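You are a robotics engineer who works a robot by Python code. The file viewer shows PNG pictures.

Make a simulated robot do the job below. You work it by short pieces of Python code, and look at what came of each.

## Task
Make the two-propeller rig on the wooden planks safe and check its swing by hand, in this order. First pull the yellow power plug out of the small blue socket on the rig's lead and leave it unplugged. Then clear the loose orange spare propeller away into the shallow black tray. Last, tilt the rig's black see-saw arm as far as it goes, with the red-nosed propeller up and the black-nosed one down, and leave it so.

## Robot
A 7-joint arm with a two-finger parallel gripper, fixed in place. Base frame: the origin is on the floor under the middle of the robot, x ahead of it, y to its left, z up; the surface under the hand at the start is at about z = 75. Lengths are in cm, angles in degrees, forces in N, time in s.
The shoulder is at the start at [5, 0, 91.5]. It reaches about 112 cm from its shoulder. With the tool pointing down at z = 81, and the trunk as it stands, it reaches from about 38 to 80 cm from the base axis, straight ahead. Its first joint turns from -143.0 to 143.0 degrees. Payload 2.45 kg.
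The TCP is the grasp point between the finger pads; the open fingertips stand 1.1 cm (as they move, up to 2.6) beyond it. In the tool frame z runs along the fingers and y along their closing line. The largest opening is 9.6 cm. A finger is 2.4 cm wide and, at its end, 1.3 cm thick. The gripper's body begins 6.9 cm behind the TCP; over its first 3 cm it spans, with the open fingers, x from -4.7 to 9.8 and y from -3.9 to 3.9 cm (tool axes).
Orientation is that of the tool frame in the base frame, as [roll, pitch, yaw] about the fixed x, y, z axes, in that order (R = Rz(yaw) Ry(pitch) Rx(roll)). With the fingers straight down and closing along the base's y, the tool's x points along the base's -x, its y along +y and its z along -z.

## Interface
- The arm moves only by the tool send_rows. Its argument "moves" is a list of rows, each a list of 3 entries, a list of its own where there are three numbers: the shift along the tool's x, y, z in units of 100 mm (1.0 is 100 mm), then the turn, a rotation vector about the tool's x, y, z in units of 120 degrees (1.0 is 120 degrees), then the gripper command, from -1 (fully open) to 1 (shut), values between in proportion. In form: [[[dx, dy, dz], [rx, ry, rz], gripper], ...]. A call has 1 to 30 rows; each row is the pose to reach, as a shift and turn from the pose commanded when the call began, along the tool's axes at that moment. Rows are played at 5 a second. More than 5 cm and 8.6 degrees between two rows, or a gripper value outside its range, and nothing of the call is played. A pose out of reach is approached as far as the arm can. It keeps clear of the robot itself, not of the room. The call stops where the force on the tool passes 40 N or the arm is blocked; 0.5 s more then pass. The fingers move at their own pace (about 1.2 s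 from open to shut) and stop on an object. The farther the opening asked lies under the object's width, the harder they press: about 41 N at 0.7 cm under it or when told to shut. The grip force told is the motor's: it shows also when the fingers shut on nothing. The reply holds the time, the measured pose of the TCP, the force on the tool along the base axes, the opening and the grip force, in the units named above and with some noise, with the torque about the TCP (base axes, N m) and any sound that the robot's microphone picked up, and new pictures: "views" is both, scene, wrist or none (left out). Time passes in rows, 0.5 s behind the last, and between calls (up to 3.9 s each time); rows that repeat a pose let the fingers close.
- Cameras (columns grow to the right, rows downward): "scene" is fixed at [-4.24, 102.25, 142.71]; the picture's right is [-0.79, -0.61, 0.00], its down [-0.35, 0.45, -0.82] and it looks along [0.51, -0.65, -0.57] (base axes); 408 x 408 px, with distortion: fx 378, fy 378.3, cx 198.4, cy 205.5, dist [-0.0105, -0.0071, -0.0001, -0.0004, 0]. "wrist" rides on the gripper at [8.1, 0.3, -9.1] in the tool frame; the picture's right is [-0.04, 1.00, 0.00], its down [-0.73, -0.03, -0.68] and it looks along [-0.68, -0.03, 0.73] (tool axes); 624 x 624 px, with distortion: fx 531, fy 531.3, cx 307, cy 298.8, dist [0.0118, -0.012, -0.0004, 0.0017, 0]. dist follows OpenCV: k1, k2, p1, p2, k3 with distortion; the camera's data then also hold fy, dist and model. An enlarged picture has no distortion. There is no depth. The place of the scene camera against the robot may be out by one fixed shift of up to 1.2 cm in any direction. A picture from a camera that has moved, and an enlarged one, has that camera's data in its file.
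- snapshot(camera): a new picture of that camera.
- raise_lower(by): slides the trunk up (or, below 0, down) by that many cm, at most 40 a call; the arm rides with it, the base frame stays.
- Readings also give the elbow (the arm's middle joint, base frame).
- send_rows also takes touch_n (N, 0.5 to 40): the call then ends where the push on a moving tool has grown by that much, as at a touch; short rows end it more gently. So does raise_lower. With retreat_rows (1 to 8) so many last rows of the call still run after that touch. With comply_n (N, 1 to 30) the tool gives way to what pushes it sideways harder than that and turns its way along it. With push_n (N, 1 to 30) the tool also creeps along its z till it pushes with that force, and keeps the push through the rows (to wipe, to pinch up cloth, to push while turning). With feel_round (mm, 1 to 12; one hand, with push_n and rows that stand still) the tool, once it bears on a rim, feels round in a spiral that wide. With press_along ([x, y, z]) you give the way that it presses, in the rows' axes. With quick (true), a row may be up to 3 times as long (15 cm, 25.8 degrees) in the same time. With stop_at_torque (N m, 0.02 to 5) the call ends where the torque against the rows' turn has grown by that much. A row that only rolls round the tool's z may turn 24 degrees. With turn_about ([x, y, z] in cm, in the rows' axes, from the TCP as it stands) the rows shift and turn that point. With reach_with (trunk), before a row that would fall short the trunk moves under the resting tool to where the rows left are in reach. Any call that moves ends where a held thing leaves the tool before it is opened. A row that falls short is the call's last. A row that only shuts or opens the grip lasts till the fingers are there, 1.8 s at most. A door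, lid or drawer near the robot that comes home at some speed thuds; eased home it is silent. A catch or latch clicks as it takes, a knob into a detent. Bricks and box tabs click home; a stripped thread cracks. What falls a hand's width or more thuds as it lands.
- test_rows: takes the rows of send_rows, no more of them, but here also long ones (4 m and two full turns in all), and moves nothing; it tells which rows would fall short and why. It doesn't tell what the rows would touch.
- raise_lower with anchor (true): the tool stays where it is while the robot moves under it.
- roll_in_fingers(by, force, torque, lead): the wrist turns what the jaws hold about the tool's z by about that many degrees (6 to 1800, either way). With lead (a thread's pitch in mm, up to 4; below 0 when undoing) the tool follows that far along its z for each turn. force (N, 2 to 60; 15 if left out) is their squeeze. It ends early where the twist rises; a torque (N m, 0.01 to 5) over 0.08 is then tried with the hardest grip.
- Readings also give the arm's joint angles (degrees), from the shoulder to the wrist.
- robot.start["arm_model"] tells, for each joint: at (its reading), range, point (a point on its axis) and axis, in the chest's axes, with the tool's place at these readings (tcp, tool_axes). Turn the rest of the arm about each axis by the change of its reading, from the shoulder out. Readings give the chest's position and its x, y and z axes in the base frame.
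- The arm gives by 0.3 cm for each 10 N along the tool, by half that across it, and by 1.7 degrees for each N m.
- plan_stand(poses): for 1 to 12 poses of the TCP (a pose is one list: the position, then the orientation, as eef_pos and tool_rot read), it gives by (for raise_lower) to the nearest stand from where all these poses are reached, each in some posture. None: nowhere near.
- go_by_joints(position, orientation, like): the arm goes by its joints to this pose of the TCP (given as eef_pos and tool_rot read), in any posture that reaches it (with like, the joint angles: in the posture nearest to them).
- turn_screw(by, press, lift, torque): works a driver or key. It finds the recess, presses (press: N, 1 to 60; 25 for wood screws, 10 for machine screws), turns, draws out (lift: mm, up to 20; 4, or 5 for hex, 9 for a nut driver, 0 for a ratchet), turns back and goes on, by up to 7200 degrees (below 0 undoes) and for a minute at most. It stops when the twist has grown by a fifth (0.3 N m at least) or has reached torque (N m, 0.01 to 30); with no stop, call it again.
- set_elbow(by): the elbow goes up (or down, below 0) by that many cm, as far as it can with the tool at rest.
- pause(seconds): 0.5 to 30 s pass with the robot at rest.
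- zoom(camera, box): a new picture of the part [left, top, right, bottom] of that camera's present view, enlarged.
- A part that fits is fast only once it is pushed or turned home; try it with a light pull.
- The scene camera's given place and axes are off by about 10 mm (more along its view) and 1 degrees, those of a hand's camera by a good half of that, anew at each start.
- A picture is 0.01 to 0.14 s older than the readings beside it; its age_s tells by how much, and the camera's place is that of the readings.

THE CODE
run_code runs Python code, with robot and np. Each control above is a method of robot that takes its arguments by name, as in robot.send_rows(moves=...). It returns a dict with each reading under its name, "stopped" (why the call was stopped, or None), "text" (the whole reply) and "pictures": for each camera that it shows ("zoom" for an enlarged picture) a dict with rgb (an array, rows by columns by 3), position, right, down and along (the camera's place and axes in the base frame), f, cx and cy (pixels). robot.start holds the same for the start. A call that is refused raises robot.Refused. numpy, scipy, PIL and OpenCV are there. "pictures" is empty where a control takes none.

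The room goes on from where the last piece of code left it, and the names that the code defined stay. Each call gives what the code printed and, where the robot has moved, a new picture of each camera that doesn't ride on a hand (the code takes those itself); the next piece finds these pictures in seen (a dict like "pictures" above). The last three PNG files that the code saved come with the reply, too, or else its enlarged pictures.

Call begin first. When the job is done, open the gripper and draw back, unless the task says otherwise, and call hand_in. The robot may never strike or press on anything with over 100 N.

Request:
begin()

```text
The code runs in /workdir/runs/start0.
time_s: 0.0
eef_pos: [44.81, 21.18, 114.58]
tool_rot: [-180.0, 0.0, 179.9]
contact_force: [-0.2, 0.6, 0.5]
wrist_torque: [0.06, 0.02, -0.02]
finger_gap: 9.59
grasp_force: 0.2
joint angles: [-7.8, 3.5, -14.6, 19.0, 28.7, 30.6, 14.7]
elbow: [22.57, 15.81, 144.59]
trunk travel left (down, up): [-57.5, 6.5]
chest position: [-0.12, 0.05, 99.97]
chest axes: [[1.0, -0.0002, 0.0], [0.0002, 1.0, -0.0002], [0.0, 0.0002, 1.0]]
at 0 s; pictures: scene
```

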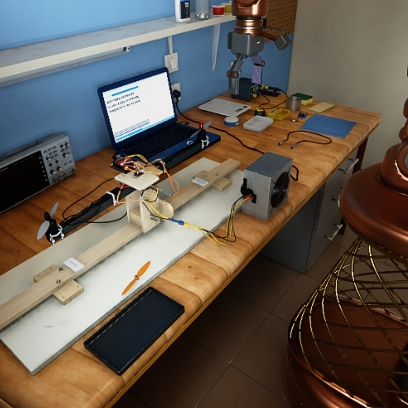

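```python
print(robot.start.keys())
print(robot.start['text'])
print(robot.start['arm_model'])
from PIL import Image
def save(p,name,scale=1):
    im=Image.fromarray(p['rgb'].astype(np.uint8))
    if scale!=1: im=im.resize((int(im.width*scale),int(im.height*scale)),Image.LANCZOS)
    im.save(name)
r=robot.snapshot(camera='wrist'); w0=r['pictures']['wrist']; save(w0,'w0.png')
print({k:v for k,v in w0.items() if k!='rgb'})
r=robot.zoom(camera='scene',box=[20,120,260,360]); z=r['pictures']['zoom']; save(z,'z0.png',1.5)
print({k:v for k,v in z.items() if k!='rgb'},z['rgb'].shape)
r=robot.zoom(camera='scene',box=[130,170,250,290]); z1=r['pictures']['zoom']; save(z1,'z1.png',1.5)
```

```text
dict_keys(['stopped', 'text', 'time_s', 'eef_pos', 'tool_rot', 'contact_force', 'wrist_torque', 'finger_gap', 'grasp_force', 'joint angles', 'elbow', 'trunk travel left (down, up)', 'chest position', 'chest axes', 'pictures', 'arm_model'])
time_s: 0.0
eef_pos: [44.81, 21.18, 114.58]
tool_rot: [-180.0, 0.0, 179.9]
contact_force: [-0.2, 0.6, 0.5]
wrist_torque: [0.06, 0.02, -0.02]
finger_gap: 9.59
grasp_force: 0.2
joint angles: [-7.8, 3.5, -14.6, 19.0, 28.7, 30.6, 14.7]
elbow: [22.57, 15.81, 144.59]
trunk travel left (down, up): [-57.5, 6.5]
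chest position: [-0.12, 0.05, 99.97]
chest axes: [[1.0, -0.0002, 0.0], [0.0002, 1.0, -0.0002], [0.0, 0.0002, 1.0]]
{'at': [-7.75, 3.5, -14.62, 18.97, 28.7, 30.62, 14.67], 'range': [[-141.0, 141.0], [-24.0, 37.0], [-36.0, 36.0], [-17.0, 37.0], [-164.0, 164.0], [-39.0, 39.0], [-172.0, 172.0]], 'point': [[5.0, -0.02, -8.49], [6.26, 0.15, 13.88], [8.5, 2.23, 27.37], [22.67, 15.43, 44.73], [29.41, 17.18, 44.95], [44.74, 21.17, 35.81], [44.74, 21.17, 29.81]], 'axis': [[0.0, 0.0002, -1.0], [-0.4046, 2.9726, 0.0005], [1.9486, 0.2653, -0.3643], [-0.8234, 3.4105, -1.921], [0.9672, 0.2519, 0.0326], [-0.756, 2.9032, -0.001], [0.0004, -0.0002, -1.0]], 'slides': [False, False, False, False, False, False, False], 'tcp': [44.75, 21.17, 14.65], 'tool_axes': [[-1.0, 0.0012, -0.0004], [0.0012, 1.0, -0.0002], [0.0004, -0.0002, -1.0]]}
{'position': array([ 36.61,  21.66, 123.65]), 'right': array([ 0.042 ,  0.9991, -0.0014]), 'down': array([ 0.733 , -0.0298,  0.6796]), 'along': array([ 0.679 , -0.0295, -0.7336]), 'f': 531.0, 'cx': 307.0, 'cy': 298.8, 'fy': 531.3, 'dist': array([ 0.0118, -0.012 , -0.0004,  0.0017,  0.    ]), 'model': 'radial', 'age_s': 0.025}
{'position': array([ -4.24, 102.25, 142.71]), 'right': array([-0.7899, -0.6132,  0.    ]), 'down': array([-0.3468,  0.4468, -0.8247]), 'along': array([ 0.5057, -0.6515, -0.5656]), 'f': 639.8, 'cx': 303.3, 'cy': 145.2, 'age_s': 0.052} (408, 408, 3)
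at 0 s; pictures: w0.png, z0.png, z1.png
```

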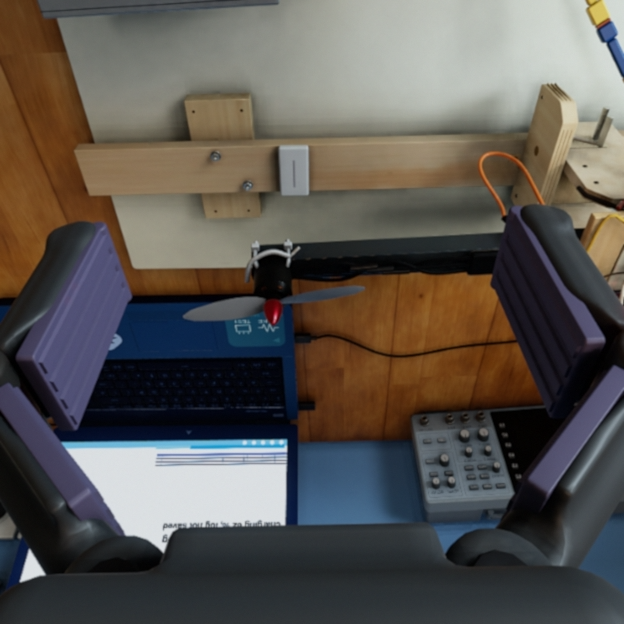

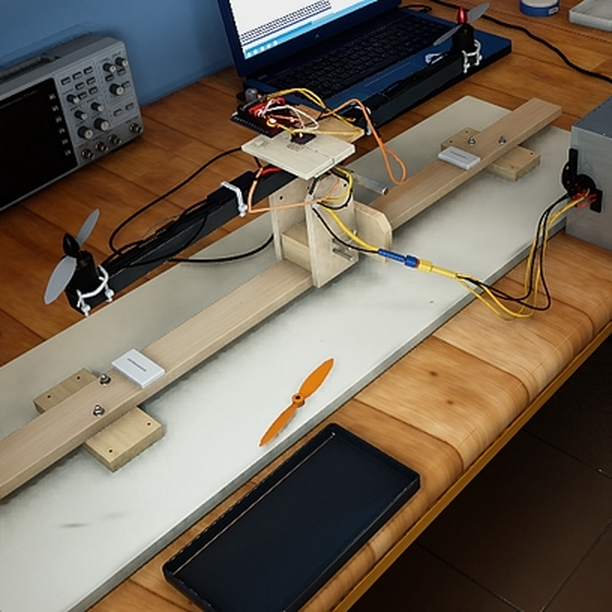

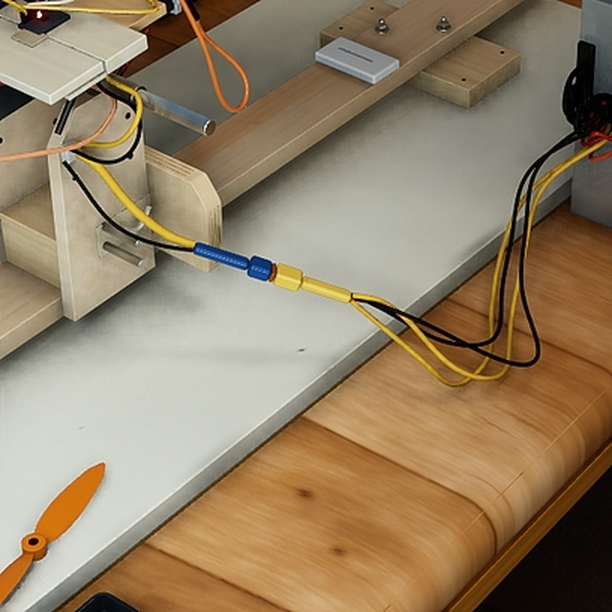

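```python
import cv2
from scipy.spatial.transform import Rotation as Rot
def ray(p,u,v):
    fx=p['f']; fy=p.get('fy',fx)
    if 'dist' in p and p['dist'] is not None:
        K=np.array([[fx,0,p['cx']],[0,fy,p['cy']],[0,0,1.]])
        x,y=cv2.undistortPoints(np.array([[[u,v]]],float),K,np.array(p['dist'],float))[0,0]
    else:
        x,y=(u-p['cx'])/fx,(v-p['cy'])/fy
    d=np.array(p['right'])*x+np.array(p['down'])*y+np.array(p['along'])
    return np.array(p['position'],float),d/np.linalg.norm(d)
def tri(*obs):
    A=np.zeros((3,3));b=np.zeros(3);rs=[]
    for p,u,v in obs:
        o,d=ray(p,u,v);M=np.eye(3)-np.outer(d,d);A+=M;b+=M@o;rs.append((o,M))
    X=np.linalg.solve(A,b)
    return X.round(2),[round(float(np.linalg.norm(M@(X-o))),2) for o,M in rs]
def onz(p,u,v,z):
    o,d=ray(p,u,v);return (o+d*(z-o[2])/d[2]).round(2)
def proj(p,X):
    X=np.array(X,float)-p['position']
    c=np.array([X@p['right'],X@p['down'],X@p['along']])
    fx=p['f']; fy=p.get('fy',fx)
    K=np.array([[fx,0,p['cx']],[0,fy,p['cy']],[0,0,1.]])
    d=np.array(p['dist'],float) if 'dist' in p else np.zeros(5)
    return cv2.projectPoints(c[None],np.zeros(3),np.zeros(3),K,d)[0][0,0].round(1)
s0=robot.start['pictures']['scene']
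print('plug',tri((w0,598,13),(z1,288/1.5,278/1.5)))
print('socket',tri((w0,607,32),(z1,260/1.5,268/1.5)))
print('red nose',tri((w0,273,322),(z,462/1.5,10/1.5)))
print('bolt1',tri((w0,215,155),(z,502/1.5,141/1.5)))
print('bolt2',tri((w0,247,185),(z,472/1.5,141/1.5)))
print('pad',tri((w0,294,170),(z,459/1.5,155/1.5)))
print('board corner',tri((w0,133,268),(z,467/1.5,96/1.5)))
print('prop',onz(z,298/1.5,400/1.5,77))
for uv in [(332,424),(419,478),(165,570),(240,620)]: print('tray',onz(z,uv[0]/1.5,uv[1]/1.5,77))
```

```text
plug (array([47.7 , 41.38, 82.13]), [0.64, 0.64])
socket (array([48.86, 42.17, 82.7 ]), [0.59, 0.59])
red nose (array([60.1 , 18.42, 99.82]), [0.36, 0.36])
bolt1 (array([58.46, 12.28, 80.13]), [0.59, 0.59])
bolt2 (array([61.47, 14.8 , 80.27]), [0.61, 0.61])
pad (array([60.02, 19.29, 80.7 ]), [0.48, 0.48])
board corner (array([73.23,  0.32, 77.3 ]), [0.61, 0.61])
prop [47.54 59.81 77.  ]
tray [42.86 60.06 77.  ]
tray [32.5 60.  77. ]
tray [42.46 79.37 77.  ]
tray [34.5  78.68 77.  ]
at 0 s; pictures: none, as the robot has not moved
```

```python
state={'r':robot.start,'g':-1.0}
def Rm(rpy): return Rot.from_euler('xyz',rpy,degrees=True)
def cur():
    r=state['r']; return np.array(r['eef_pos'],float),Rm(r['tool_rot'])
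def rep(r):
    print('t',r['time_s'],'pos',r['eef_pos'],'rot',r['tool_rot'],'F',r['contact_force'],'T',r['wrist_torque'],'gap',r['finger_gap'],'gf',r['grasp_force'],'stop',r['stopped'])
    for l in r['text'].split('\n'):
        if not any(l.startswith(k) for k in ['time_s','eef_pos','tool_rot','contact_force','wrist_torque','finger_gap','grasp_force','chest','trunk','at ']): print('   ',l)
def mkrows(way,step=3.0,astep=6.0,g=None,hold=0):
    p0,R0=cur(); rows=[]; pp,RR=p0,R0
    if g is None: g=state['g']
    for (p,R) in way:
        p=pp if p is None else np.array(p,float); R=RR if R is None else R
        rv=(RR.inv()*R).as_rotvec()
        n=int(max(1,np.ceil(np.linalg.norm(p-pp)/step),np.ceil(np.degrees(np.linalg.norm(rv))/astep)))
        for i in range(1,n+1):
            q=pp+(p-pp)*i/n; Q=RR*Rot.from_rotvec(rv*i/n)
            rows.append([list(map(float,R0.inv().apply(q-p0)/10)),list(map(float,np.degrees((R0.inv()*Q).as_rotvec())/120)),float(g)])
        pp,RR=p,R
    rows+= [rows[-1]]*hold
    return rows
def go(p=None,R=None,step=3.0,astep=6.0,g=None,hold=0,way=None,quiet=False,**kw):
    if way is None: way=[(p,R)]
    rows=mkrows(way,step,astep,g,hold)
    if g is not None: state['g']=g
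    r=robot.send_rows(moves=rows,views='none',**kw); state['r']=r
    if not quiet: rep(r)
    return r
def test(p=None,R=None,way=None):
    if way is None: way=[(p,R)]
    r=robot.test_rows(moves=mkrows(way,5,12)); print(r['text']); return r
def grip(g,n=1):
    state['g']=g
    r=robot.send_rows(moves=[[[0,0,0],[0,0,0],float(g)]]*n,views='none'); state['r']=r; rep(r); return r
def snap(name,scale=1,cam='wrist'):
    p=robot.snapshot(camera=cam)['pictures'][cam]; save(p,name,scale); return p
def zoom(name,box,cam='wrist',scale=1):
    p=robot.zoom(camera=cam,box=box)['pictures']['zoom']; save(p,name,scale); return p
def tool(yaw=0,tilt=0,roll=0):
    # yaw 0: as at the start; tilt>0: fingers point forward (+x at yaw 0); roll>0: fingers point to +y at yaw 0
    return Rot.from_euler('z',yaw,degrees=True)*Rot.from_euler('x',roll,degrees=True)*Rot.from_euler('y',-tilt,degrees=True)*Rm([180,0,180])
print(tool(0,20).as_matrix().round(2))
test([42,42,110],tool(0,-15))
```

```text
[[-0.94  0.    0.34]
 [ 0.    1.    0.  ]
 [-0.34  0.   -0.94]]
every row is in reach
at 0 s; pictures: scene
```

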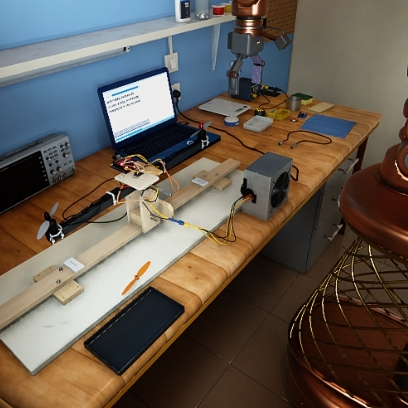

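```python
go([40,42,108],tool(0,-15))
w1=snap('w1.png',1.5)
```

```text
t 2.1 pos [39.93, 41.77, 108.09] rot [-179.9, -15.1, 180.0] F [-0.2, -0.8, -0.7] T [0.01, 0.02, 0.02] gap 9.59 gf 0.0 stop None
    joint angles: [-16.4, 12.6, -17.5, 9.9, 37.5, 35.7, 44.9]
    elbow: [30.7, 25.43, 136.39]
    joints allow a turn about the tool's z of: [120.0, -230.0]
at 2 s; pictures: scene, w1.png
```

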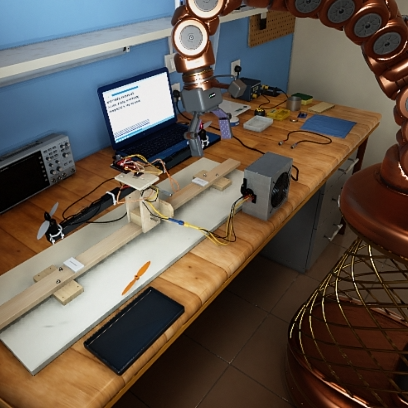

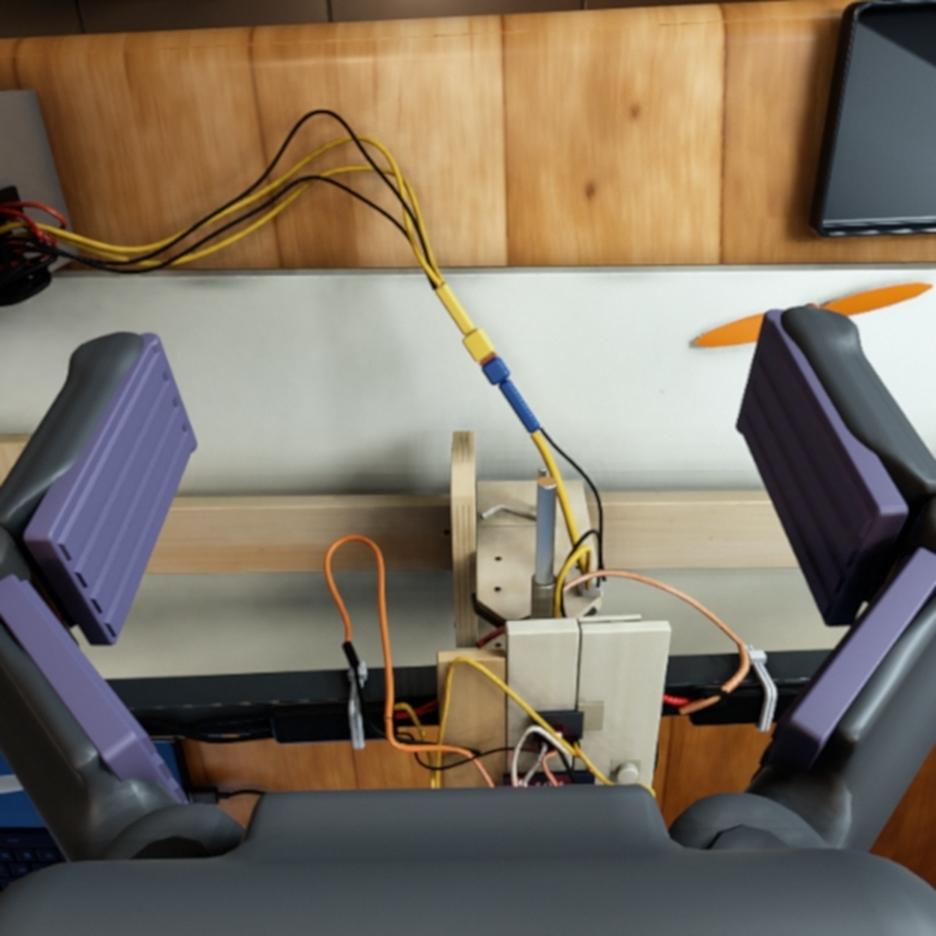

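```python
za=zoom('za.png',[260,170,390,300],scale=1.5)
go([38,52,101],tool(-25,-10))
w2=snap('w2.png',1.5)
print(proj(w2,[47.7,41.4,82]))
u,v=proj(w2,[47.7,41.4,82])
zb=zoom('zb.png',[int(u-75),int(v-75),int(u+75),int(v+75)],scale=1.5)
```

```text
t 3.7 pos [37.96, 51.92, 101.13] rot [-180.0, -9.7, 155.2] F [0.1, 0.9, 0.4] T [0.04, -0.02, -0.02] gap 9.59 gf 0.1 stop None
    joint angles: [-23.5, 15.4, -19.6, 9.3, 35.5, 30.5, 78.7]
    elbow: [29.07, 31.48, 131.97]
    joints allow a turn about the tool's z of: [90.0, -270.0]
[233.7 313.1]
at 4 s; pictures: scene, za.png, w2.png, zb.png
```

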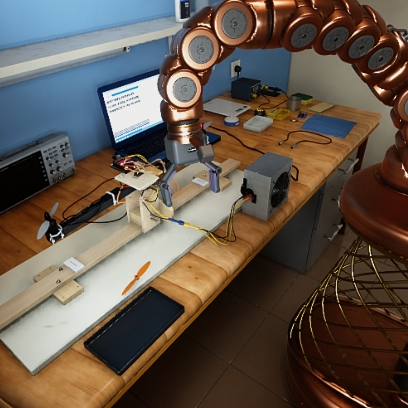

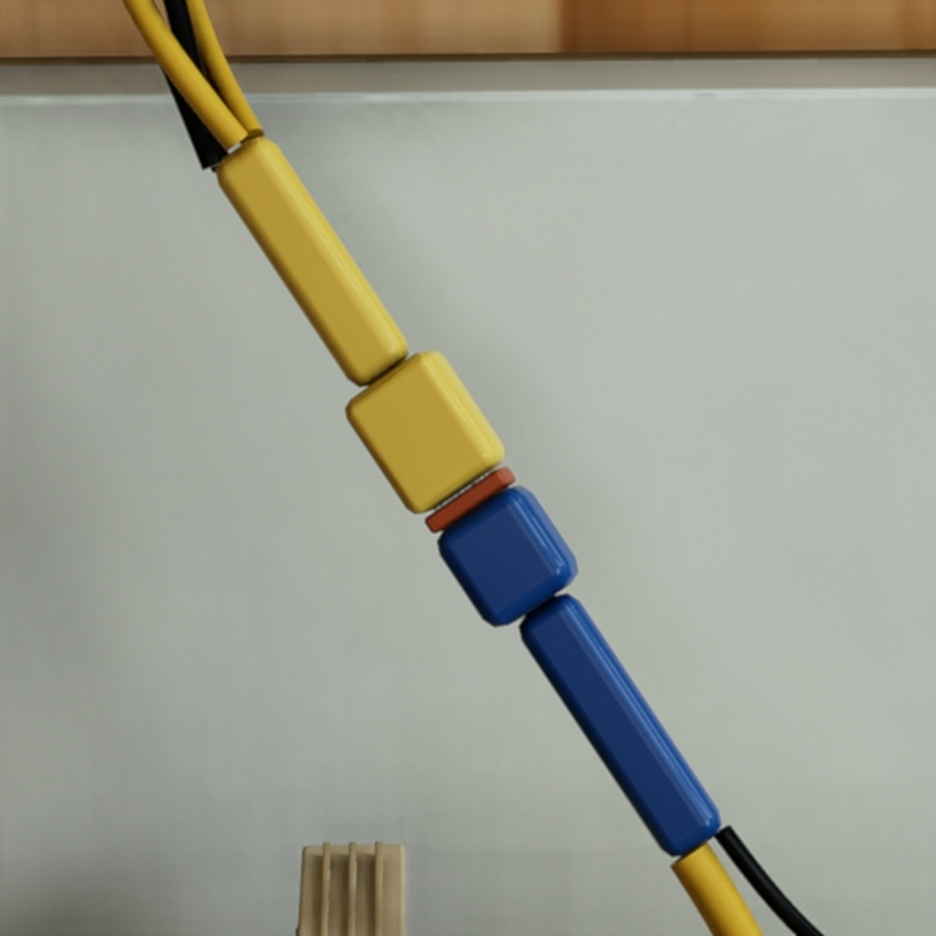

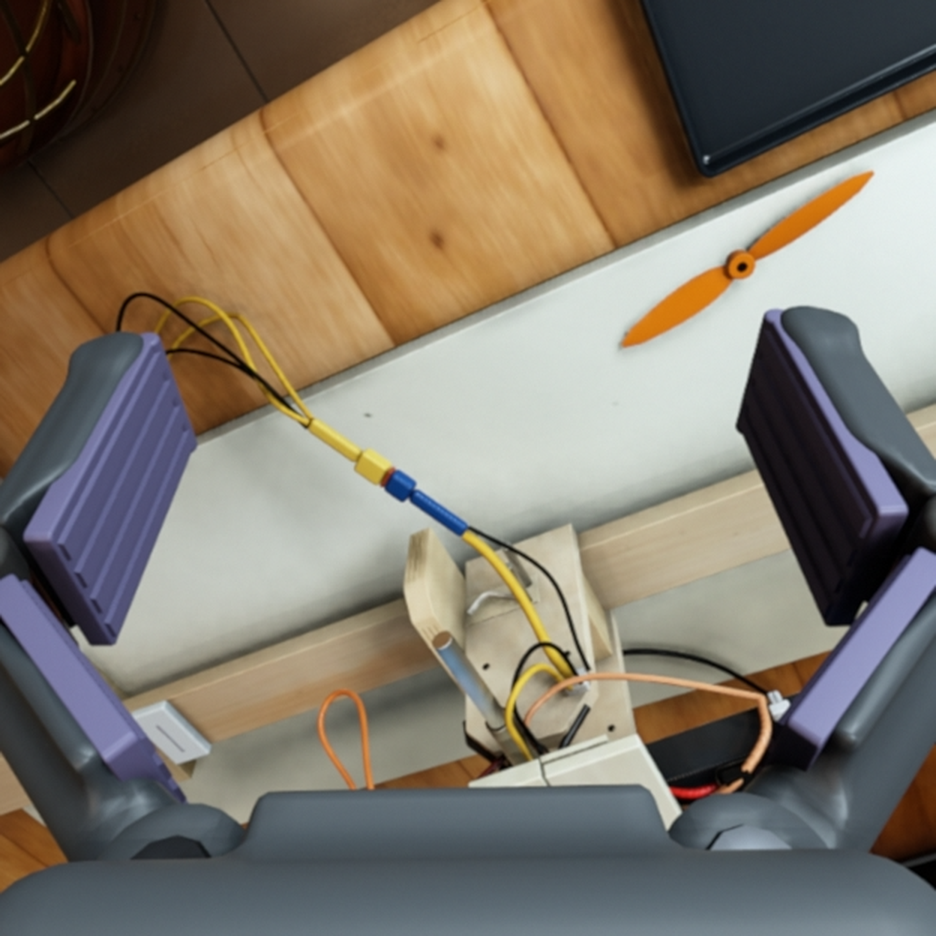

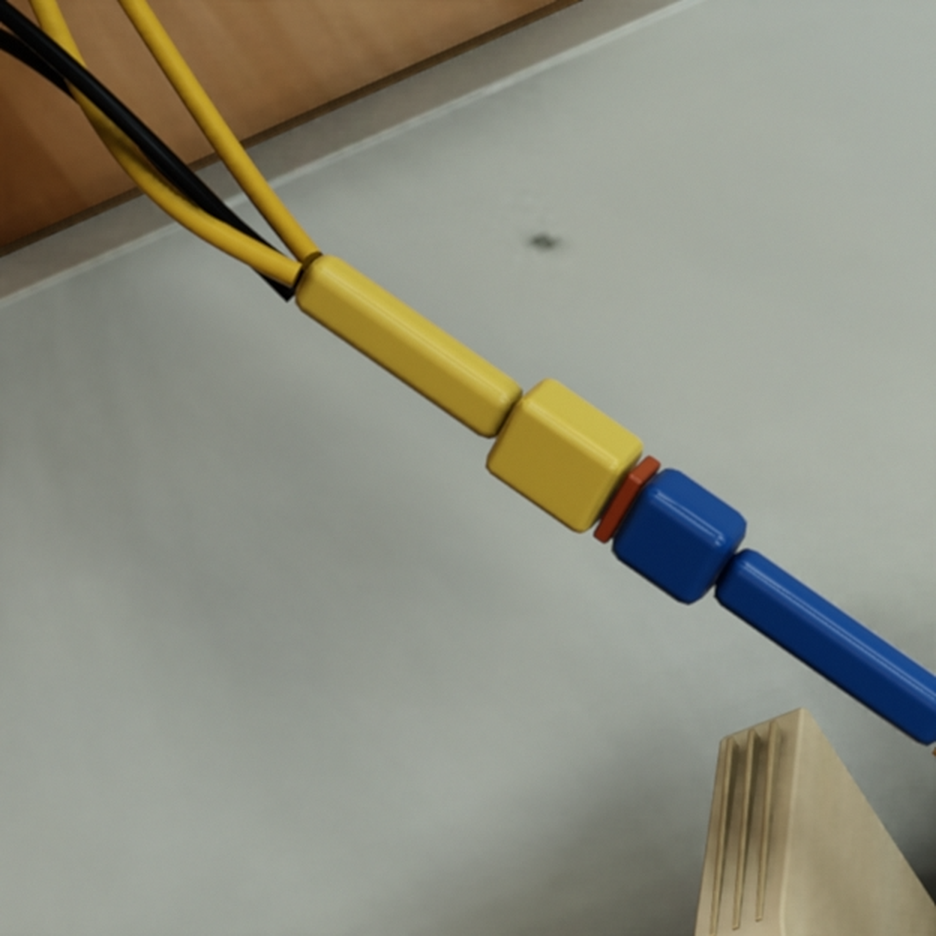

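```python
S=1.5
pts={'tail':((238,152),(308,277),(352,297)),'junc':((385,370),(507,417),(302,283)),'body':((425,432),(565,455),(288,277)),'red':((470,500),(627,498),(274,272)),'blue':((508,555),(679,535),(260,268)),'bj':((545,607),(730,572),(248,264)),'bend':((697,840),(940,718),(195,248))}
P={}
for k,(a,b,c) in pts.items():
    t2=tri((za,a[0]/S,a[1]/S),(zb,b[0]/S,b[1]/S)); t3=tri((za,a[0]/S,a[1]/S),(zb,b[0]/S,b[1]/S),(z1,c[0]/S,c[1]/S))
    P[k]=t2[0]; print(k,t2,t3)
d=P['tail']-P['bend']; d/=np.linalg.norm(d); print(d,np.degrees(np.arctan2(-d[1],-d[0])),np.degrees(np.arcsin(d[2])))
def T(a,b): return tri((w1,a[0]/S,a[1]/S),(w2,b[0]/S,b[1]/S))
print('prop tip1',T((692,344),(621,346)))
print('prop tip2',T((932,287),(873,173)))
print('knot1',T((634,111),(440,143)),T((590,189),(437,238)))
print('axle end',T((546,482),(442,640)))
print('ply corner',T((474,431),(428,528)))
print('tray corner',T((820,224),(707,160)))
print('platform corner',T((668,622),(637,735)))
print('board spot',T((663,392),(616,404)))
```

```text
tail (array([45.71, 40.15, 79.96]), [0.05, 0.05]) (array([44.91, 40.16, 81.12]), [0.39, 0.64, 0.93])
junc (array([47.76, 41.62, 80.99]), [0.05, 0.05]) (array([46.95, 41.61, 82.03]), [0.37, 0.58, 0.85])
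body (array([48.38, 42.02, 81.19]), [0.05, 0.05]) (array([47.49, 42.03, 82.4 ]), [0.37, 0.59, 0.81])
red (array([49.03, 42.46, 81.48]), [0.04, 0.04]) (array([48.07, 42.47, 82.74]), [0.4, 0.6, 0.83])
blue (array([49.54, 42.85, 81.77]), [0.05, 0.05]) (array([48.61, 42.85, 82.98]), [0.37, 0.57, 0.77])
bj (array([50.03, 43.22, 82.07]), [0.06, 0.06]) (array([49.08, 43.22, 83.26]), [0.36, 0.57, 0.76])
bend (array([52.23, 44.72, 83.06]), [0.01, 0.01]) (array([51.23, 44.7 , 84.21]), [0.39, 0.49, 0.68])
[-0.76308058 -0.53485863 -0.36281439] 35.027391598230004 -21.273138026988146
prop tip1 (array([50.75, 54.12, 75.66]), [0.03, 0.03])
prop tip2 (array([47.77, 66.58, 76.04]), [0.03, 0.03])
knot1 (array([38.59, 50.4 , 73.75]), [0.09, 0.09]) (array([42.38, 48.26, 73.79]), [0.06, 0.06])
axle end (array([50.71, 44.64, 90.93]), [0.06, 0.06])
ply corner (array([54.28, 41.6 , 78.88]), [0.02, 0.02])
tray corner (array([44.58, 60.71, 74.37]), [0.05, 0.05])
platform corner (array([56.49, 49.59, 92.74]), [0.03, 0.03])
board spot (array([53.67, 52.72, 75.69]), [0.04, 0.04])
at 4 s; pictures: none, as the robot has not moved
```

```python
poses={'w0':(np.array(robot.start['eef_pos']),Rm(robot.start['tool_rot']))}
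go([38,36,100],tool(35,0))
w3=snap('w3.png',1.5)
u,v=proj(w3,[48.2,42,81.6])
zc=zoom('zc.png',[int(u-75),int(v-75),int(u+75),int(v+75)],scale=1.5)
go([42,39,91],tool(35,21))
w4=snap('w4.png',1.5)
```

```text
t 6.3 pos [38.21, 36.22, 99.76] rot [179.4, 0.0, -144.9] F [-0.1, -0.1, -1.0] T [-0.03, 0.01, 0.01] gap 9.59 gf 0.1 stop None
    joint angles: [-27.3, 6.8, -20.6, 22.2, 41.5, 23.5, -7.2]
    elbow: [20.32, 26.6, 136.24]
    joints allow a turn about the tool's z of: [180.0, -200.0]
t 7.6 pos [42.04, 39.02, 90.97] rot [180.0, 21.0, -145.0] F [0.0, -1.2, -0.5] T [-0.02, 0.02, 0.04] gap 9.59 gf 0.1 stop None
    joint angles: [-42.2, 8.8, -13.1, 28.9, 46.5, 7.0, -18.1]
    elbow: [21.5, 27.27, 132.53]
    joints allow a turn about the tool's z of: [200.0, -230.0]
at 8 s; pictures: scene, w3.png, zc.png, w4.png
```

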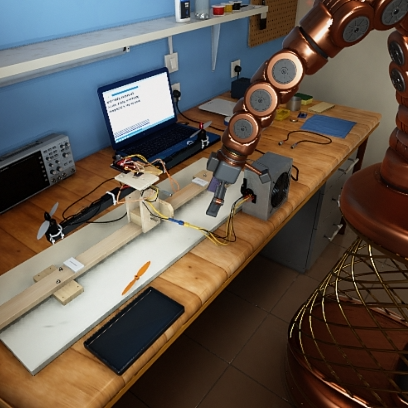

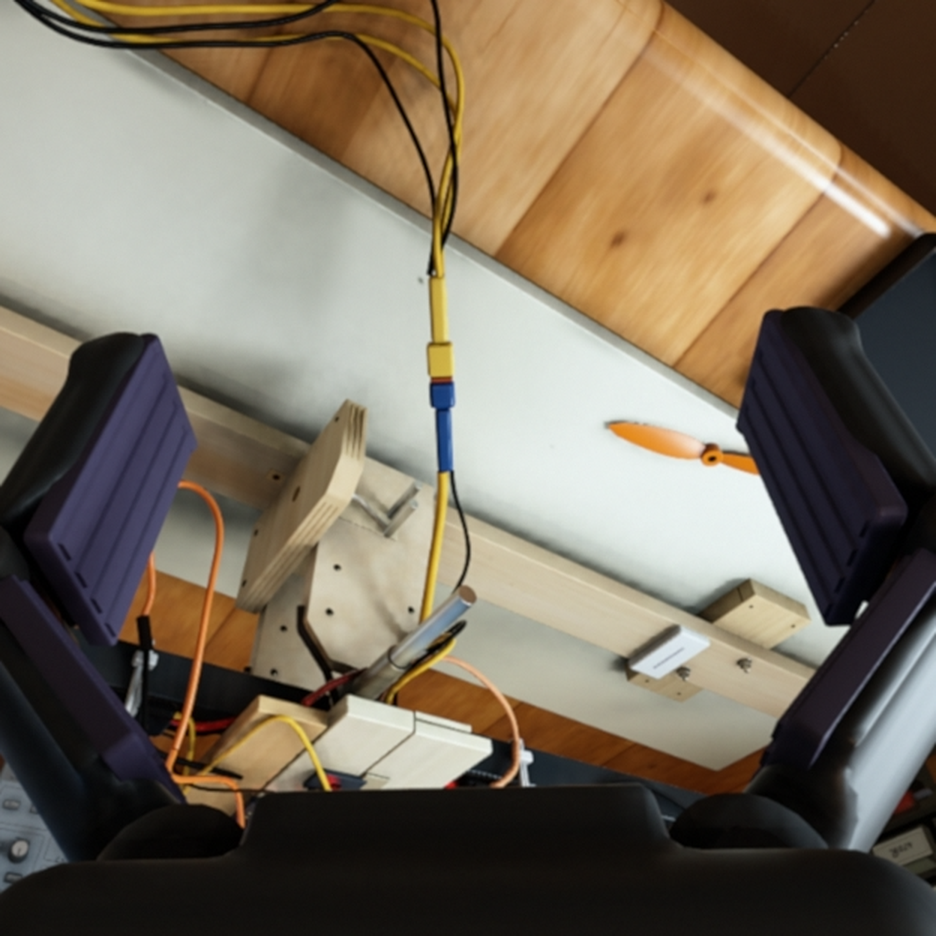

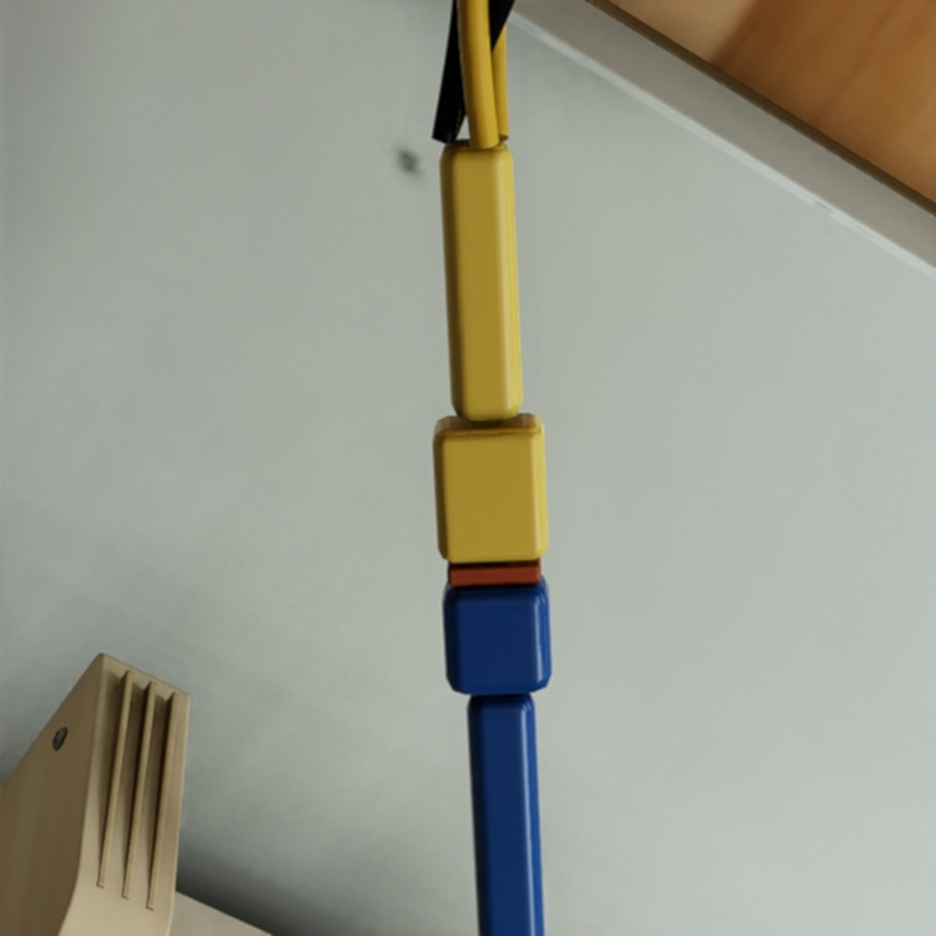

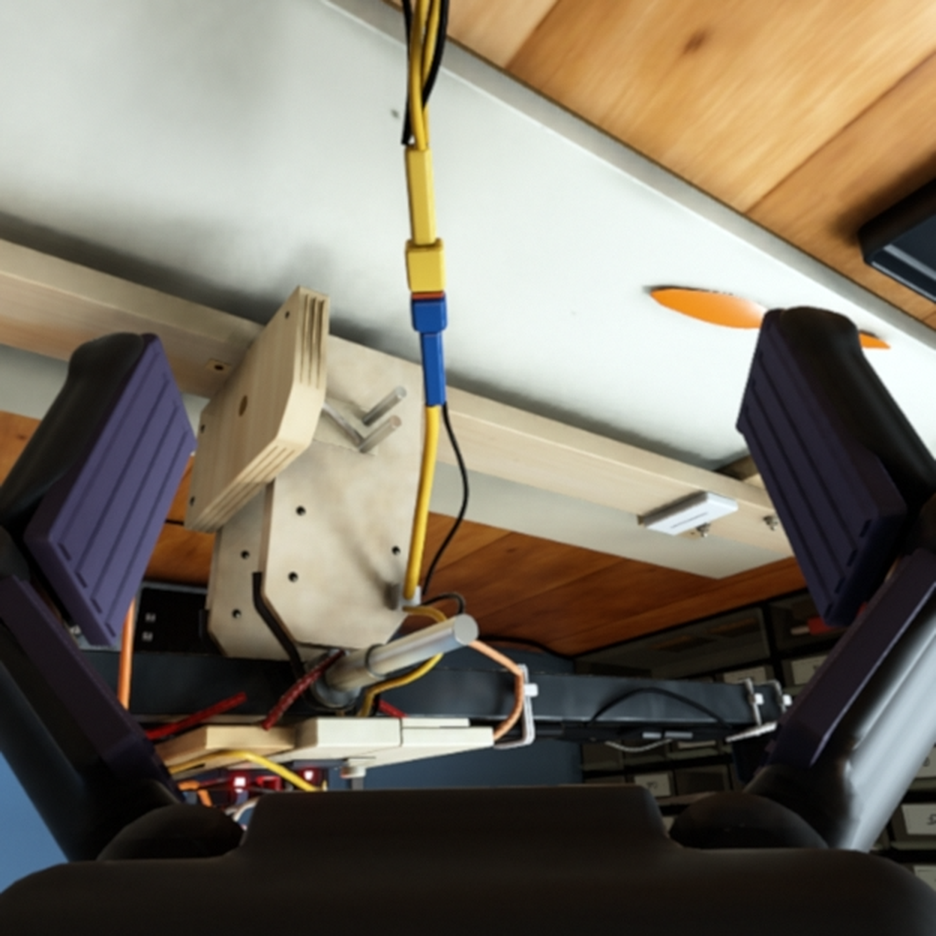

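```python
from scipy.optimize import least_squares
def corr(p,x):
    # x: rotation (deg) and shift (cm) in the camera's own axes
    B=np.array([p['right'],p['down'],p['along']],float).T
    B2=B@Rot.from_rotvec(np.radians(x[:3])).as_matrix()
    q=dict(p); q['right'],q['down'],q['along']=B2.T; q['position']=np.array(p['position'],float)+B@np.array(x[3:6]); return q
obs={
'k1':[(w1,634,111),(w2,440,143),(w3,708,197)],
'k2':[(w1,590,189),(w2,437,238),(w3,618,238),(w4,694,42)],
'tip1':[(w1,694,344),(w2,621,346),(w3,608,426),(w4,651,291)],
'tip2':[(w1,932,287),(w2,873,173),(w4,890,346)],
'axle':[(w1,546,482),(w2,442,640),(w3,467,594),(w4,465,629),(w0,607*1.5,110*1.5)],
'ply':[(w1,474,431),(w2,428,528),(w3,366,406),(w4,329,296)],
'plat':[(w1,668,622),(w2,637,735),(w3,491,740),(w4,494,729)],
'spot':[(w2,368,414),(w3,421,280),(w4,395,114)],
'h1':[(w1,498,558),(w2,486,666),(w3,337,567),(w4,300,511),(w0,583*1.5,165*1.5)],
'h2':[(w1,498,589),(w3,329,611),(w4,293,576)],
'red':[(za,470,500),(zb,627,498),(zc,494,567),(w4,428,293)],
'body':[(za,425,432),(zb,565,455),(zc,490,490),(w4,425,266)],
'tail':[(za,238,152),(zb,308,277),(zc,476,146),(w4,417,149)],
'junc':[(za,385,370),(zb,507,417),(zc,487,420),(w4,423,243)],
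'bend':[(za,697,840),(zb,940,718),(w3,446,470),(w4,435,403)],
}
def solvepts(x):
    res=[];out={}
    for k,l in obs.items():
        A=np.zeros((3,3));b=np.zeros(3);rs=[]
        for p,u,v in l:
            o,d=ray(corr(p,x),(u+.5)/S-.5,(v+.5)/S-.5);M=np.eye(3)-np.outer(d,d);A+=M;b+=M@o;rs.append((o,M))
        X=np.linalg.solve(A,b); e=[M@(X-o) for o,M in rs]; out[k]=(X,[np.linalg.norm(i) for i in e])
        res+=list(np.concatenate(e))
    return np.array(res),out
f=lambda x:np.concatenate([solvepts(x)[0]/0.05,x[:3]/0.6,x[3:]/0.5])
sol=least_squares(f,np.zeros(6),loss='soft_l1'); XC=sol.x; print(XC.round(2), np.sqrt(np.diag(np.linalg.inv(sol.jac.T@sol.jac))).round(2))
for x in (np.zeros(6),XC):
    res,out=solvepts(x); print('rms',res.std())
    for k,(X,e) in out.items(): print(k,X.round(2),np.round(e,2))
```

```text
[-0.19 -0.16  0.78  0.09  0.03 -1.34] [0.22 0.11 0.15 0.07 0.22 0.13]
rms 0.325646261576865
k1 [38.54 50.4  74.39] [0.19 0.1  0.11]
k2 [42.31 48.26 74.68] [0.21 0.22 0.03 0.3 ]
tip1 [50.38 54.04 76.62] [0.11 0.16 0.01 0.14]
tip2 [47.64 66.32 76.59] [0.1  0.13 0.17]
axle [51.35 44.01 90.37] [0.73 0.31 1.31 1.52 3.53]
ply [54.04 41.66 79.36] [0.08 0.14 0.09 0.17]
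plat [56.12 49.58 93.1 ] [0.12 0.12 0.06 0.11]
spot [48.36 41.2  76.26] [0.18 0.06 0.2 ]
h1 [58.26 42.76 85.62] [0.14 0.17 0.16 0.27 0.32]
h2 [57.85 42.62 88.43] [0.03 0.05 0.02]
red [48.74 42.59 82.27] [0.16 0.21 0.03 0.2 ]
body [48.13 42.15 81.94] [0.16 0.2  0.01 0.18]
tail [45.49 40.34 80.79] [0.19 0.21 0.02 0.21]
junc [47.54 41.75 81.72] [0.16 0.2  0.01 0.19]
bend [51.91 44.78 83.76] [0.12 0.21 0.02 0.19]
rms 0.2759112109784764
k1 [38.26 50.76 74.52] [0.08 0.05 0.03]
k2 [42.07 48.54 74.53] [0.05 0.03 0.02 0.02]
tip1 [50.47 54.4  76.66] [0.09 0.01 0.03 0.12]
tip2 [47.69 67.01 76.86] [0.12 0.05 0.15]
axle [51.21 44.05 90.98] [0.73 0.2  1.12 1.29 3.09]
ply [54.2  41.53 79.29] [0.05 0.06 0.06 0.02]
plat [56.34 49.6  93.7 ] [0.02 0.04 0.05 0.06]
spot [48.22 41.08 76.13] [0.01 0.04 0.03]
h1 [58.21 42.68 86.16] [0.06 0.06 0.06 0.17 0.23]
h2 [58.31 42.51 88.59] [0.04 0.03 0.07]
red [48.71 42.55 82.31] [0.03 0.04 0.01 0.04]
body [48.08 42.1  81.95] [0.03 0.02 0.04 0.03]
tail [45.33 40.26 80.72] [0.04 0.02 0.04 0.03]
junc [47.47 41.69 81.71] [0.03 0.02 0.06 0.05]
bend [52.01 44.77 83.9 ] [0.01 0.06 0.03 0.07]
at 8 s; pictures: none, as the robot has not moved
```

```python
obs['axle']=obs['axle'][:4]; obs['h1']=obs['h1'][:4]
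sol=least_squares(f,np.zeros(6),loss='soft_l1'); XC=sol.x; print(XC.round(2), np.sqrt(np.diag(np.linalg.inv(sol.jac.T@sol.jac))).round(2))
res,out=solvepts(XC); print('rms',res.std())
for k,(X,e) in out.items(): print(k,X.round(2),np.round(e,2))
d=out['tail'][0]-out['bend'][0]; d/=np.linalg.norm(d); print(d,np.degrees(np.arctan2(-d[1],-d[0])),np.degrees(np.arcsin(d[2])))
grip(0.35)
w5=snap('w5.png',1.5)
p,R=cur()
for x in (np.zeros(6),XC):
    print([proj(corr(w5,x),p+R.apply([a,b,c]))*1.5 for a,b,c in [(0,0,0),(1.2,1.55,2),(1.2,-1.55,2),(-1.2,1.55,2),(-1.2,-1.55,2)]])
```

```text
[-0.35 -0.19  0.83  0.13 -0.14 -1.23] [0.23 0.11 0.2  0.07 0.23 0.15]
rms 0.030956062342987964
k1 [38.28 50.78 74.43] [0.08 0.05 0.04]
k2 [42.08 48.56 74.46] [0.06 0.04 0.01 0.02]
tip1 [50.47 54.4  76.6 ] [0.1  0.01 0.03 0.12]
tip2 [47.7  66.99 76.81] [0.13 0.04 0.14]
axle [50.38 44.69 91.79] [0.06 0.08 0.01 0.08]
ply [54.19 41.55 79.2 ] [0.05 0.07 0.07 0.04]
plat [56.34 49.62 93.59] [0.02 0.05 0.04 0.07]
spot [48.21 41.12 76.06] [0.01 0.03 0.03]
h1 [58.32 42.65 85.93] [0.04 0.04 0.03 0.08]
h2 [58.3  42.53 88.48] [0.03 0.03 0.06]
red [48.7  42.57 82.2 ] [0.04 0.04 0.01 0.03]
body [48.07 42.12 81.85] [0.03 0.02 0.04 0.02]
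tail [45.32 40.3  80.62] [0.04 0.02 0.03 0.01]
junc [47.46 41.72 81.61] [0.03 0.02 0.05 0.04]
bend [52.   44.79 83.8 ] [0.01 0.06 0.03 0.06]
[-0.77133207 -0.5194269  -0.36775336] 33.95693237705522 -21.5771279624072
t 8.8 pos [42.03, 39.06, 90.93] rot [-179.5, 21.1, -145.1] F [0.8, -0.1, -0.2] T [-0.03, 0.01, 0.02] gap 3.16 gf 0.0 stop None
    mean force: [0.12, 0.03, -0.01]
    joint angles: [-42.3, 8.8, -13.8, 28.9, 46.8, 7.1, -17.2]
    elbow: [21.21, 27.44, 132.12]
    joints allow a turn about the tool's z of: [200.0, -230.0]
[array([444.75, 435.45]), array([538.35, 294.3 ]), array([347.4 , 301.35]), array([535.05, 408.6 ]), array([365.4, 414. ])]
[array([441.15, 440.1 ]), array([525.15, 309.6 ]), array([350.7 , 318.45]), array([524.85, 412.95]), array([368.7 , 420.15])]
at 9 s; pictures: scene, w5.png
```

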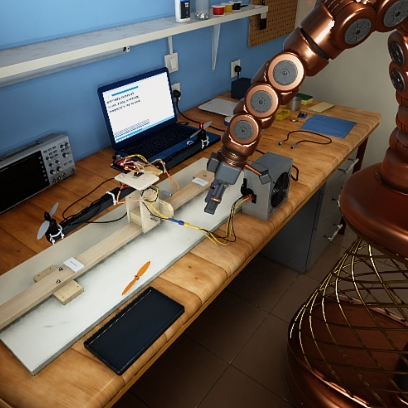

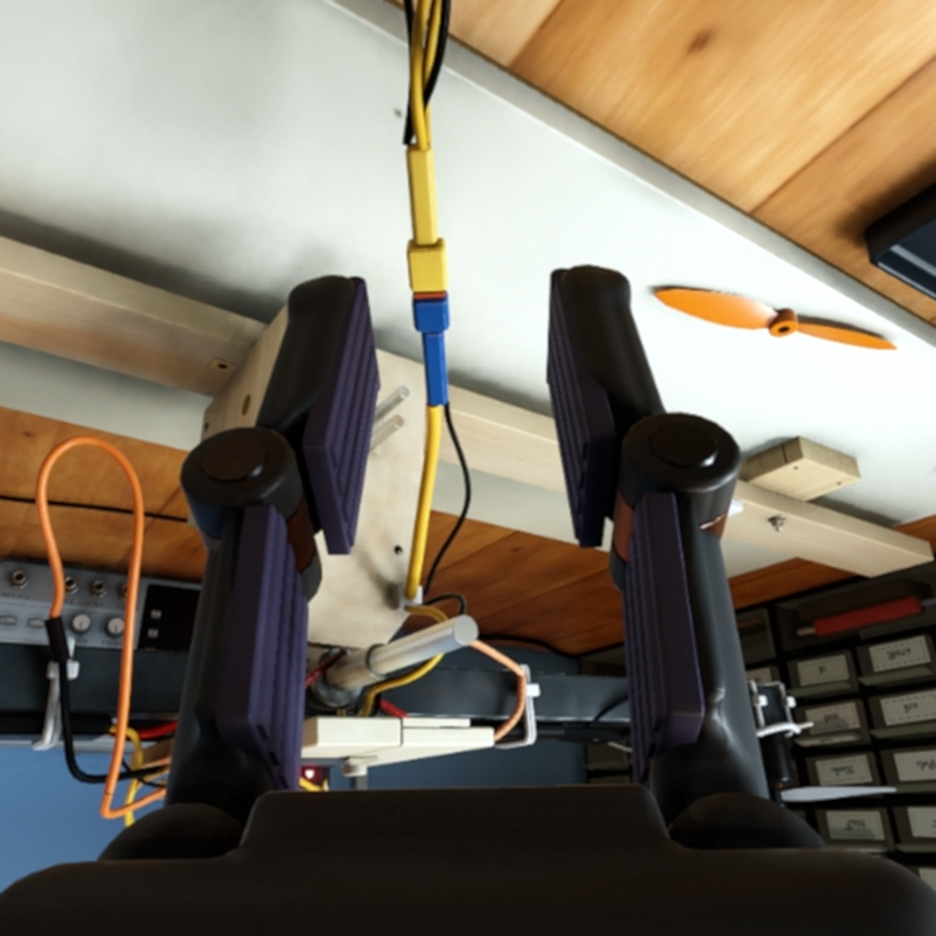

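```python
def snap(name,scale=1.5,cam='wrist'):
    r=robot.snapshot(camera=cam); p=r['pictures'][cam]; save(p,name,scale); 
    state['snap']=r
    return p
w5=snap('w5.png'); print(state['snap']['text'], state['snap'].keys())
r=robot.pause(seconds=0.5); state['r']=r; rep(r)
p,R=cur()
print(R.inv().apply(w5['position']-p), R.inv().apply(w5['right']),R.inv().apply(w5['along']))
for x in (np.zeros(6),XC):
    print([proj(corr(w5,x),p+R.apply([a,b,c]))*1.5 for a,b,c in [(0,0,0),(1.2,1.55,2.5),(1.2,-1.55,2.5),(-1.2,1.55,2.5),(-1.2,-1.55,2.5)]])
print(proj(corr(w5,XC),out['red'][0])*1.5)
```

```text
taken dict_keys(['stopped', 'text', 'taken', 'pictures'])
t 9.3 pos [42.03, 39.06, 90.93] rot [-179.5, 21.1, -145.1] F [0.2, 0.6, 0.6] T [0.01, 0.01, 0.0] gap 3.16 gf 0.0 stop None
    mean force: [-0.34, 0.36, -0.69]
    joint angles: [-42.3, 8.8, -13.8, 28.9, 46.8, 7.1, -17.2]
    elbow: [21.21, 27.44, 132.12]
[ 8.14853046  0.58026332 -9.1413919 ] [-4.13903890e-02  9.99142995e-01 -3.65165594e-05] [-0.67753914 -0.02794808  0.73494075]
[array([444.75, 435.45]), array([536.25, 278.1 ]), array([350.4, 285. ]), array([533.25, 391.35]), array([367.8, 396.9])]
[array([441.15, 440.1 ]), array([523.2, 294.3]), array([353.25, 303.  ]), array([523.2 , 396.75]), array([370.5 , 403.95])]
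[426.15 292.5 ]
at 9 s; pictures: scene, w5.png
```

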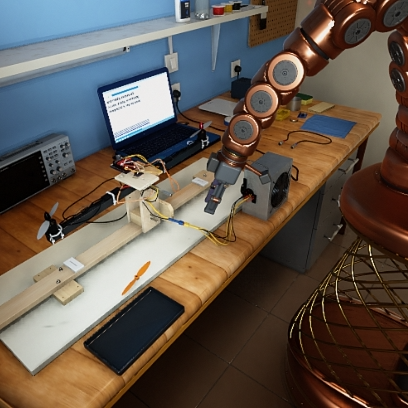

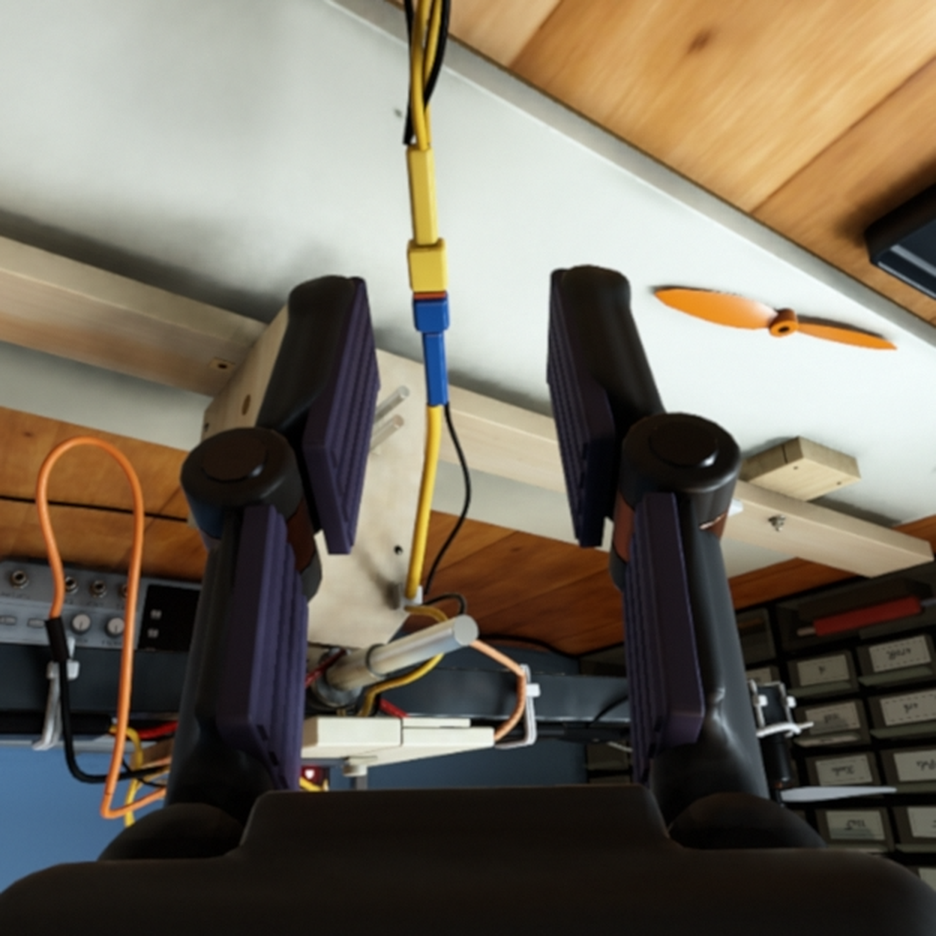

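```python
J=out['junc'][0]; ax=-d  # ax: toward the socket
Rg=tool(34,21.5)
print(Rg.as_matrix().round(3), ax)
G=J+Rg.apply([0.05,-0.33,-1.2])
print(G)
go(G+Rg.apply([0,0,-3]),Rg,step=2,hold=3)
w6=snap('w6.png')
def tcp_from_cam(p):
    B=np.array([p['right'],p['down'],p['along']],float).T
    Bt=np.array([[-0.0414,0.9991,0],[-0.7343,-0.0304,-0.6781],[-0.6775,-0.0279,0.7349]]).T
    R=Rot.from_matrix(B@Bt.T); return np.array(p['position'])-R.apply([8.1,0.3,-9.1]),R
pt,Rt=tcp_from_cam(w6); print(pt,Rt.as_euler('xyz',degrees=True))
for k in ['tail','junc','red','bend']: print(k,Rt.inv().apply(out[k][0]-pt).round(2),proj(corr(w6,XC),out[k][0])*1.5)
```

```text
[[-0.771 -0.559  0.304]
 [-0.52   0.829  0.205]
 [-0.367  0.    -0.93 ]] [0.77133207 0.5194269  0.36775336]
[47.23881263 41.17559299 82.71074198]
t 10.8 pos [46.15, 40.7, 85.48] rot [180.0, 21.3, -146.1] F [0.0, -0.1, 0.1] T [-0.02, 0.01, 0.01] gap 3.16 gf 0.2 stop None
    mean force: [0.53, 0.31, -0.04]
    joint angles: [-38.5, 12.5, -13.1, 26.9, 45.5, 5.5, -17.3]
    elbow: [26.61, 29.83, 128.22]
    joints allow a turn about the tool's z of: [200.0, -230.0]
[45.99053557 40.95413206 85.49762748] [-179.94615632   21.31803529 -145.99690078]
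tail [ 2.64 -0.17  4.21] [439.5  179.55]
junc [-0.12 -0.18  4.22] [448.2 306.9]
red [-1.74 -0.17  4.21] [453.45 369.  ]
bend [-6.02 -0.17  4.17] [463.35 502.35]
at 11 s; pictures: scene, w6.png
```

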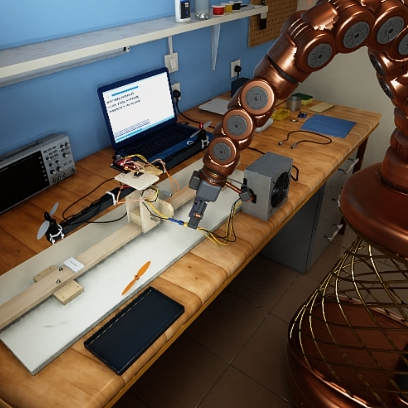

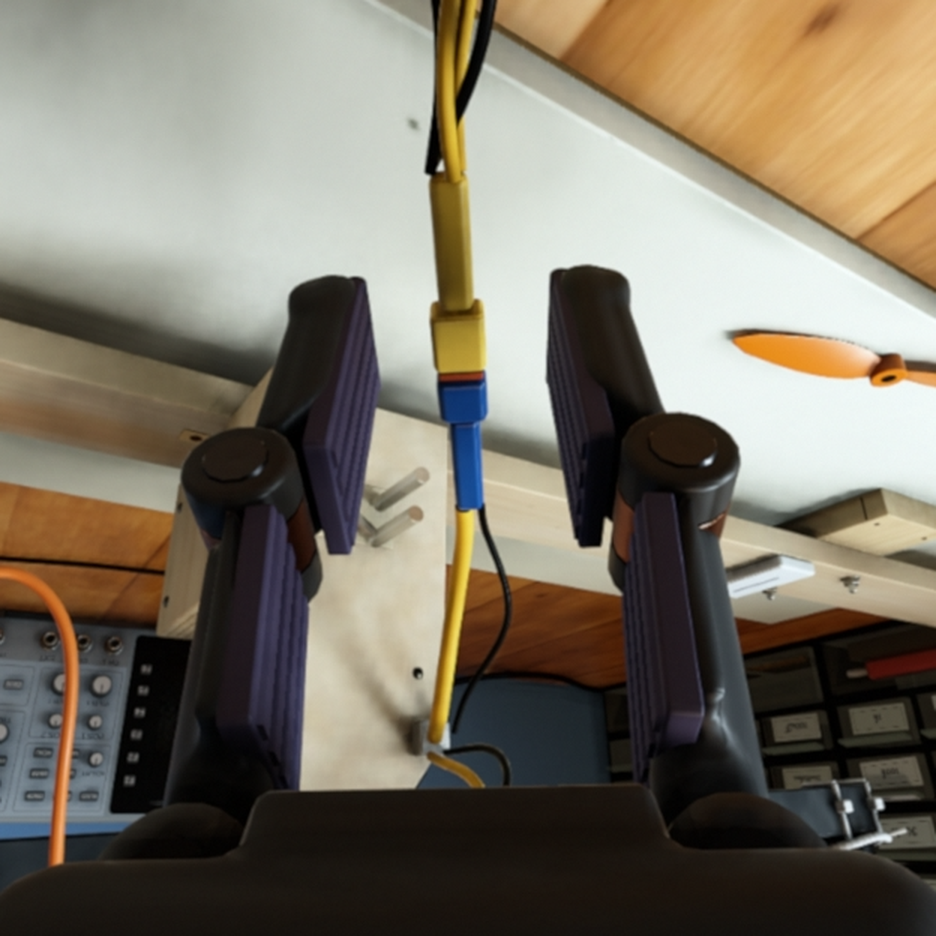

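```python
def rel(dx=0,dy=0,dz=0,n=1,g=None,hold=0,rot=(0,0,0),**kw):
    if g is None: g=state['g']
    state['g']=g
    rows=[[[dx/10*i/n,dy/10*i/n,dz/10*i/n],[a/120*i/n for a in rot],float(g)] for i in range(1,n+1)]
    rows+=[rows[-1]]*hold
    r=robot.send_rows(moves=rows,views='none',**kw); state['r']=r; rep(r); return r
rel(0,0,3,n=6,touch_n=4)
w7=snap('w7.png')
pt,Rt=tcp_from_cam(w7); print(pt,Rt.as_euler('xyz',degrees=True))
for k in ['tail','junc','red','bend']: print(k,Rt.inv().apply(out[k][0]-pt).round(2),proj(corr(w7,XC),out[k][0])*1.5)
zs=zoom('zs.png',[150,185,220,255],cam='scene',scale=2)
```

```text
t 12.6 pos [47.1, 41.03, 82.88] rot [180.0, 21.3, -146.1] F [-1.2, 0.1, -0.1] T [0.0, 0.0, -0.01] gap 3.16 gf 0.0 stop None
    joint angles: [-38.0, 13.9, -12.5, 26.4, 44.9, 4.6, -17.8]
    elbow: [28.28, 30.24, 125.52]
    joints allow a turn about the tool's z of: [200.0, -230.0]
[46.99619541 41.37037803 82.66360287] [-179.96678932   21.40287755 -146.00356918]
tail [2.6  0.05 1.18] [450.9  265.65]
junc [-0.16  0.03  1.19] [459.6  400.65]
red [-1.77  0.05  1.19] [464.7  464.85]
bend [-6.06  0.04  1.15] [474.  598.8]
at 13 s; pictures: scene, w7.png, zs.png
```

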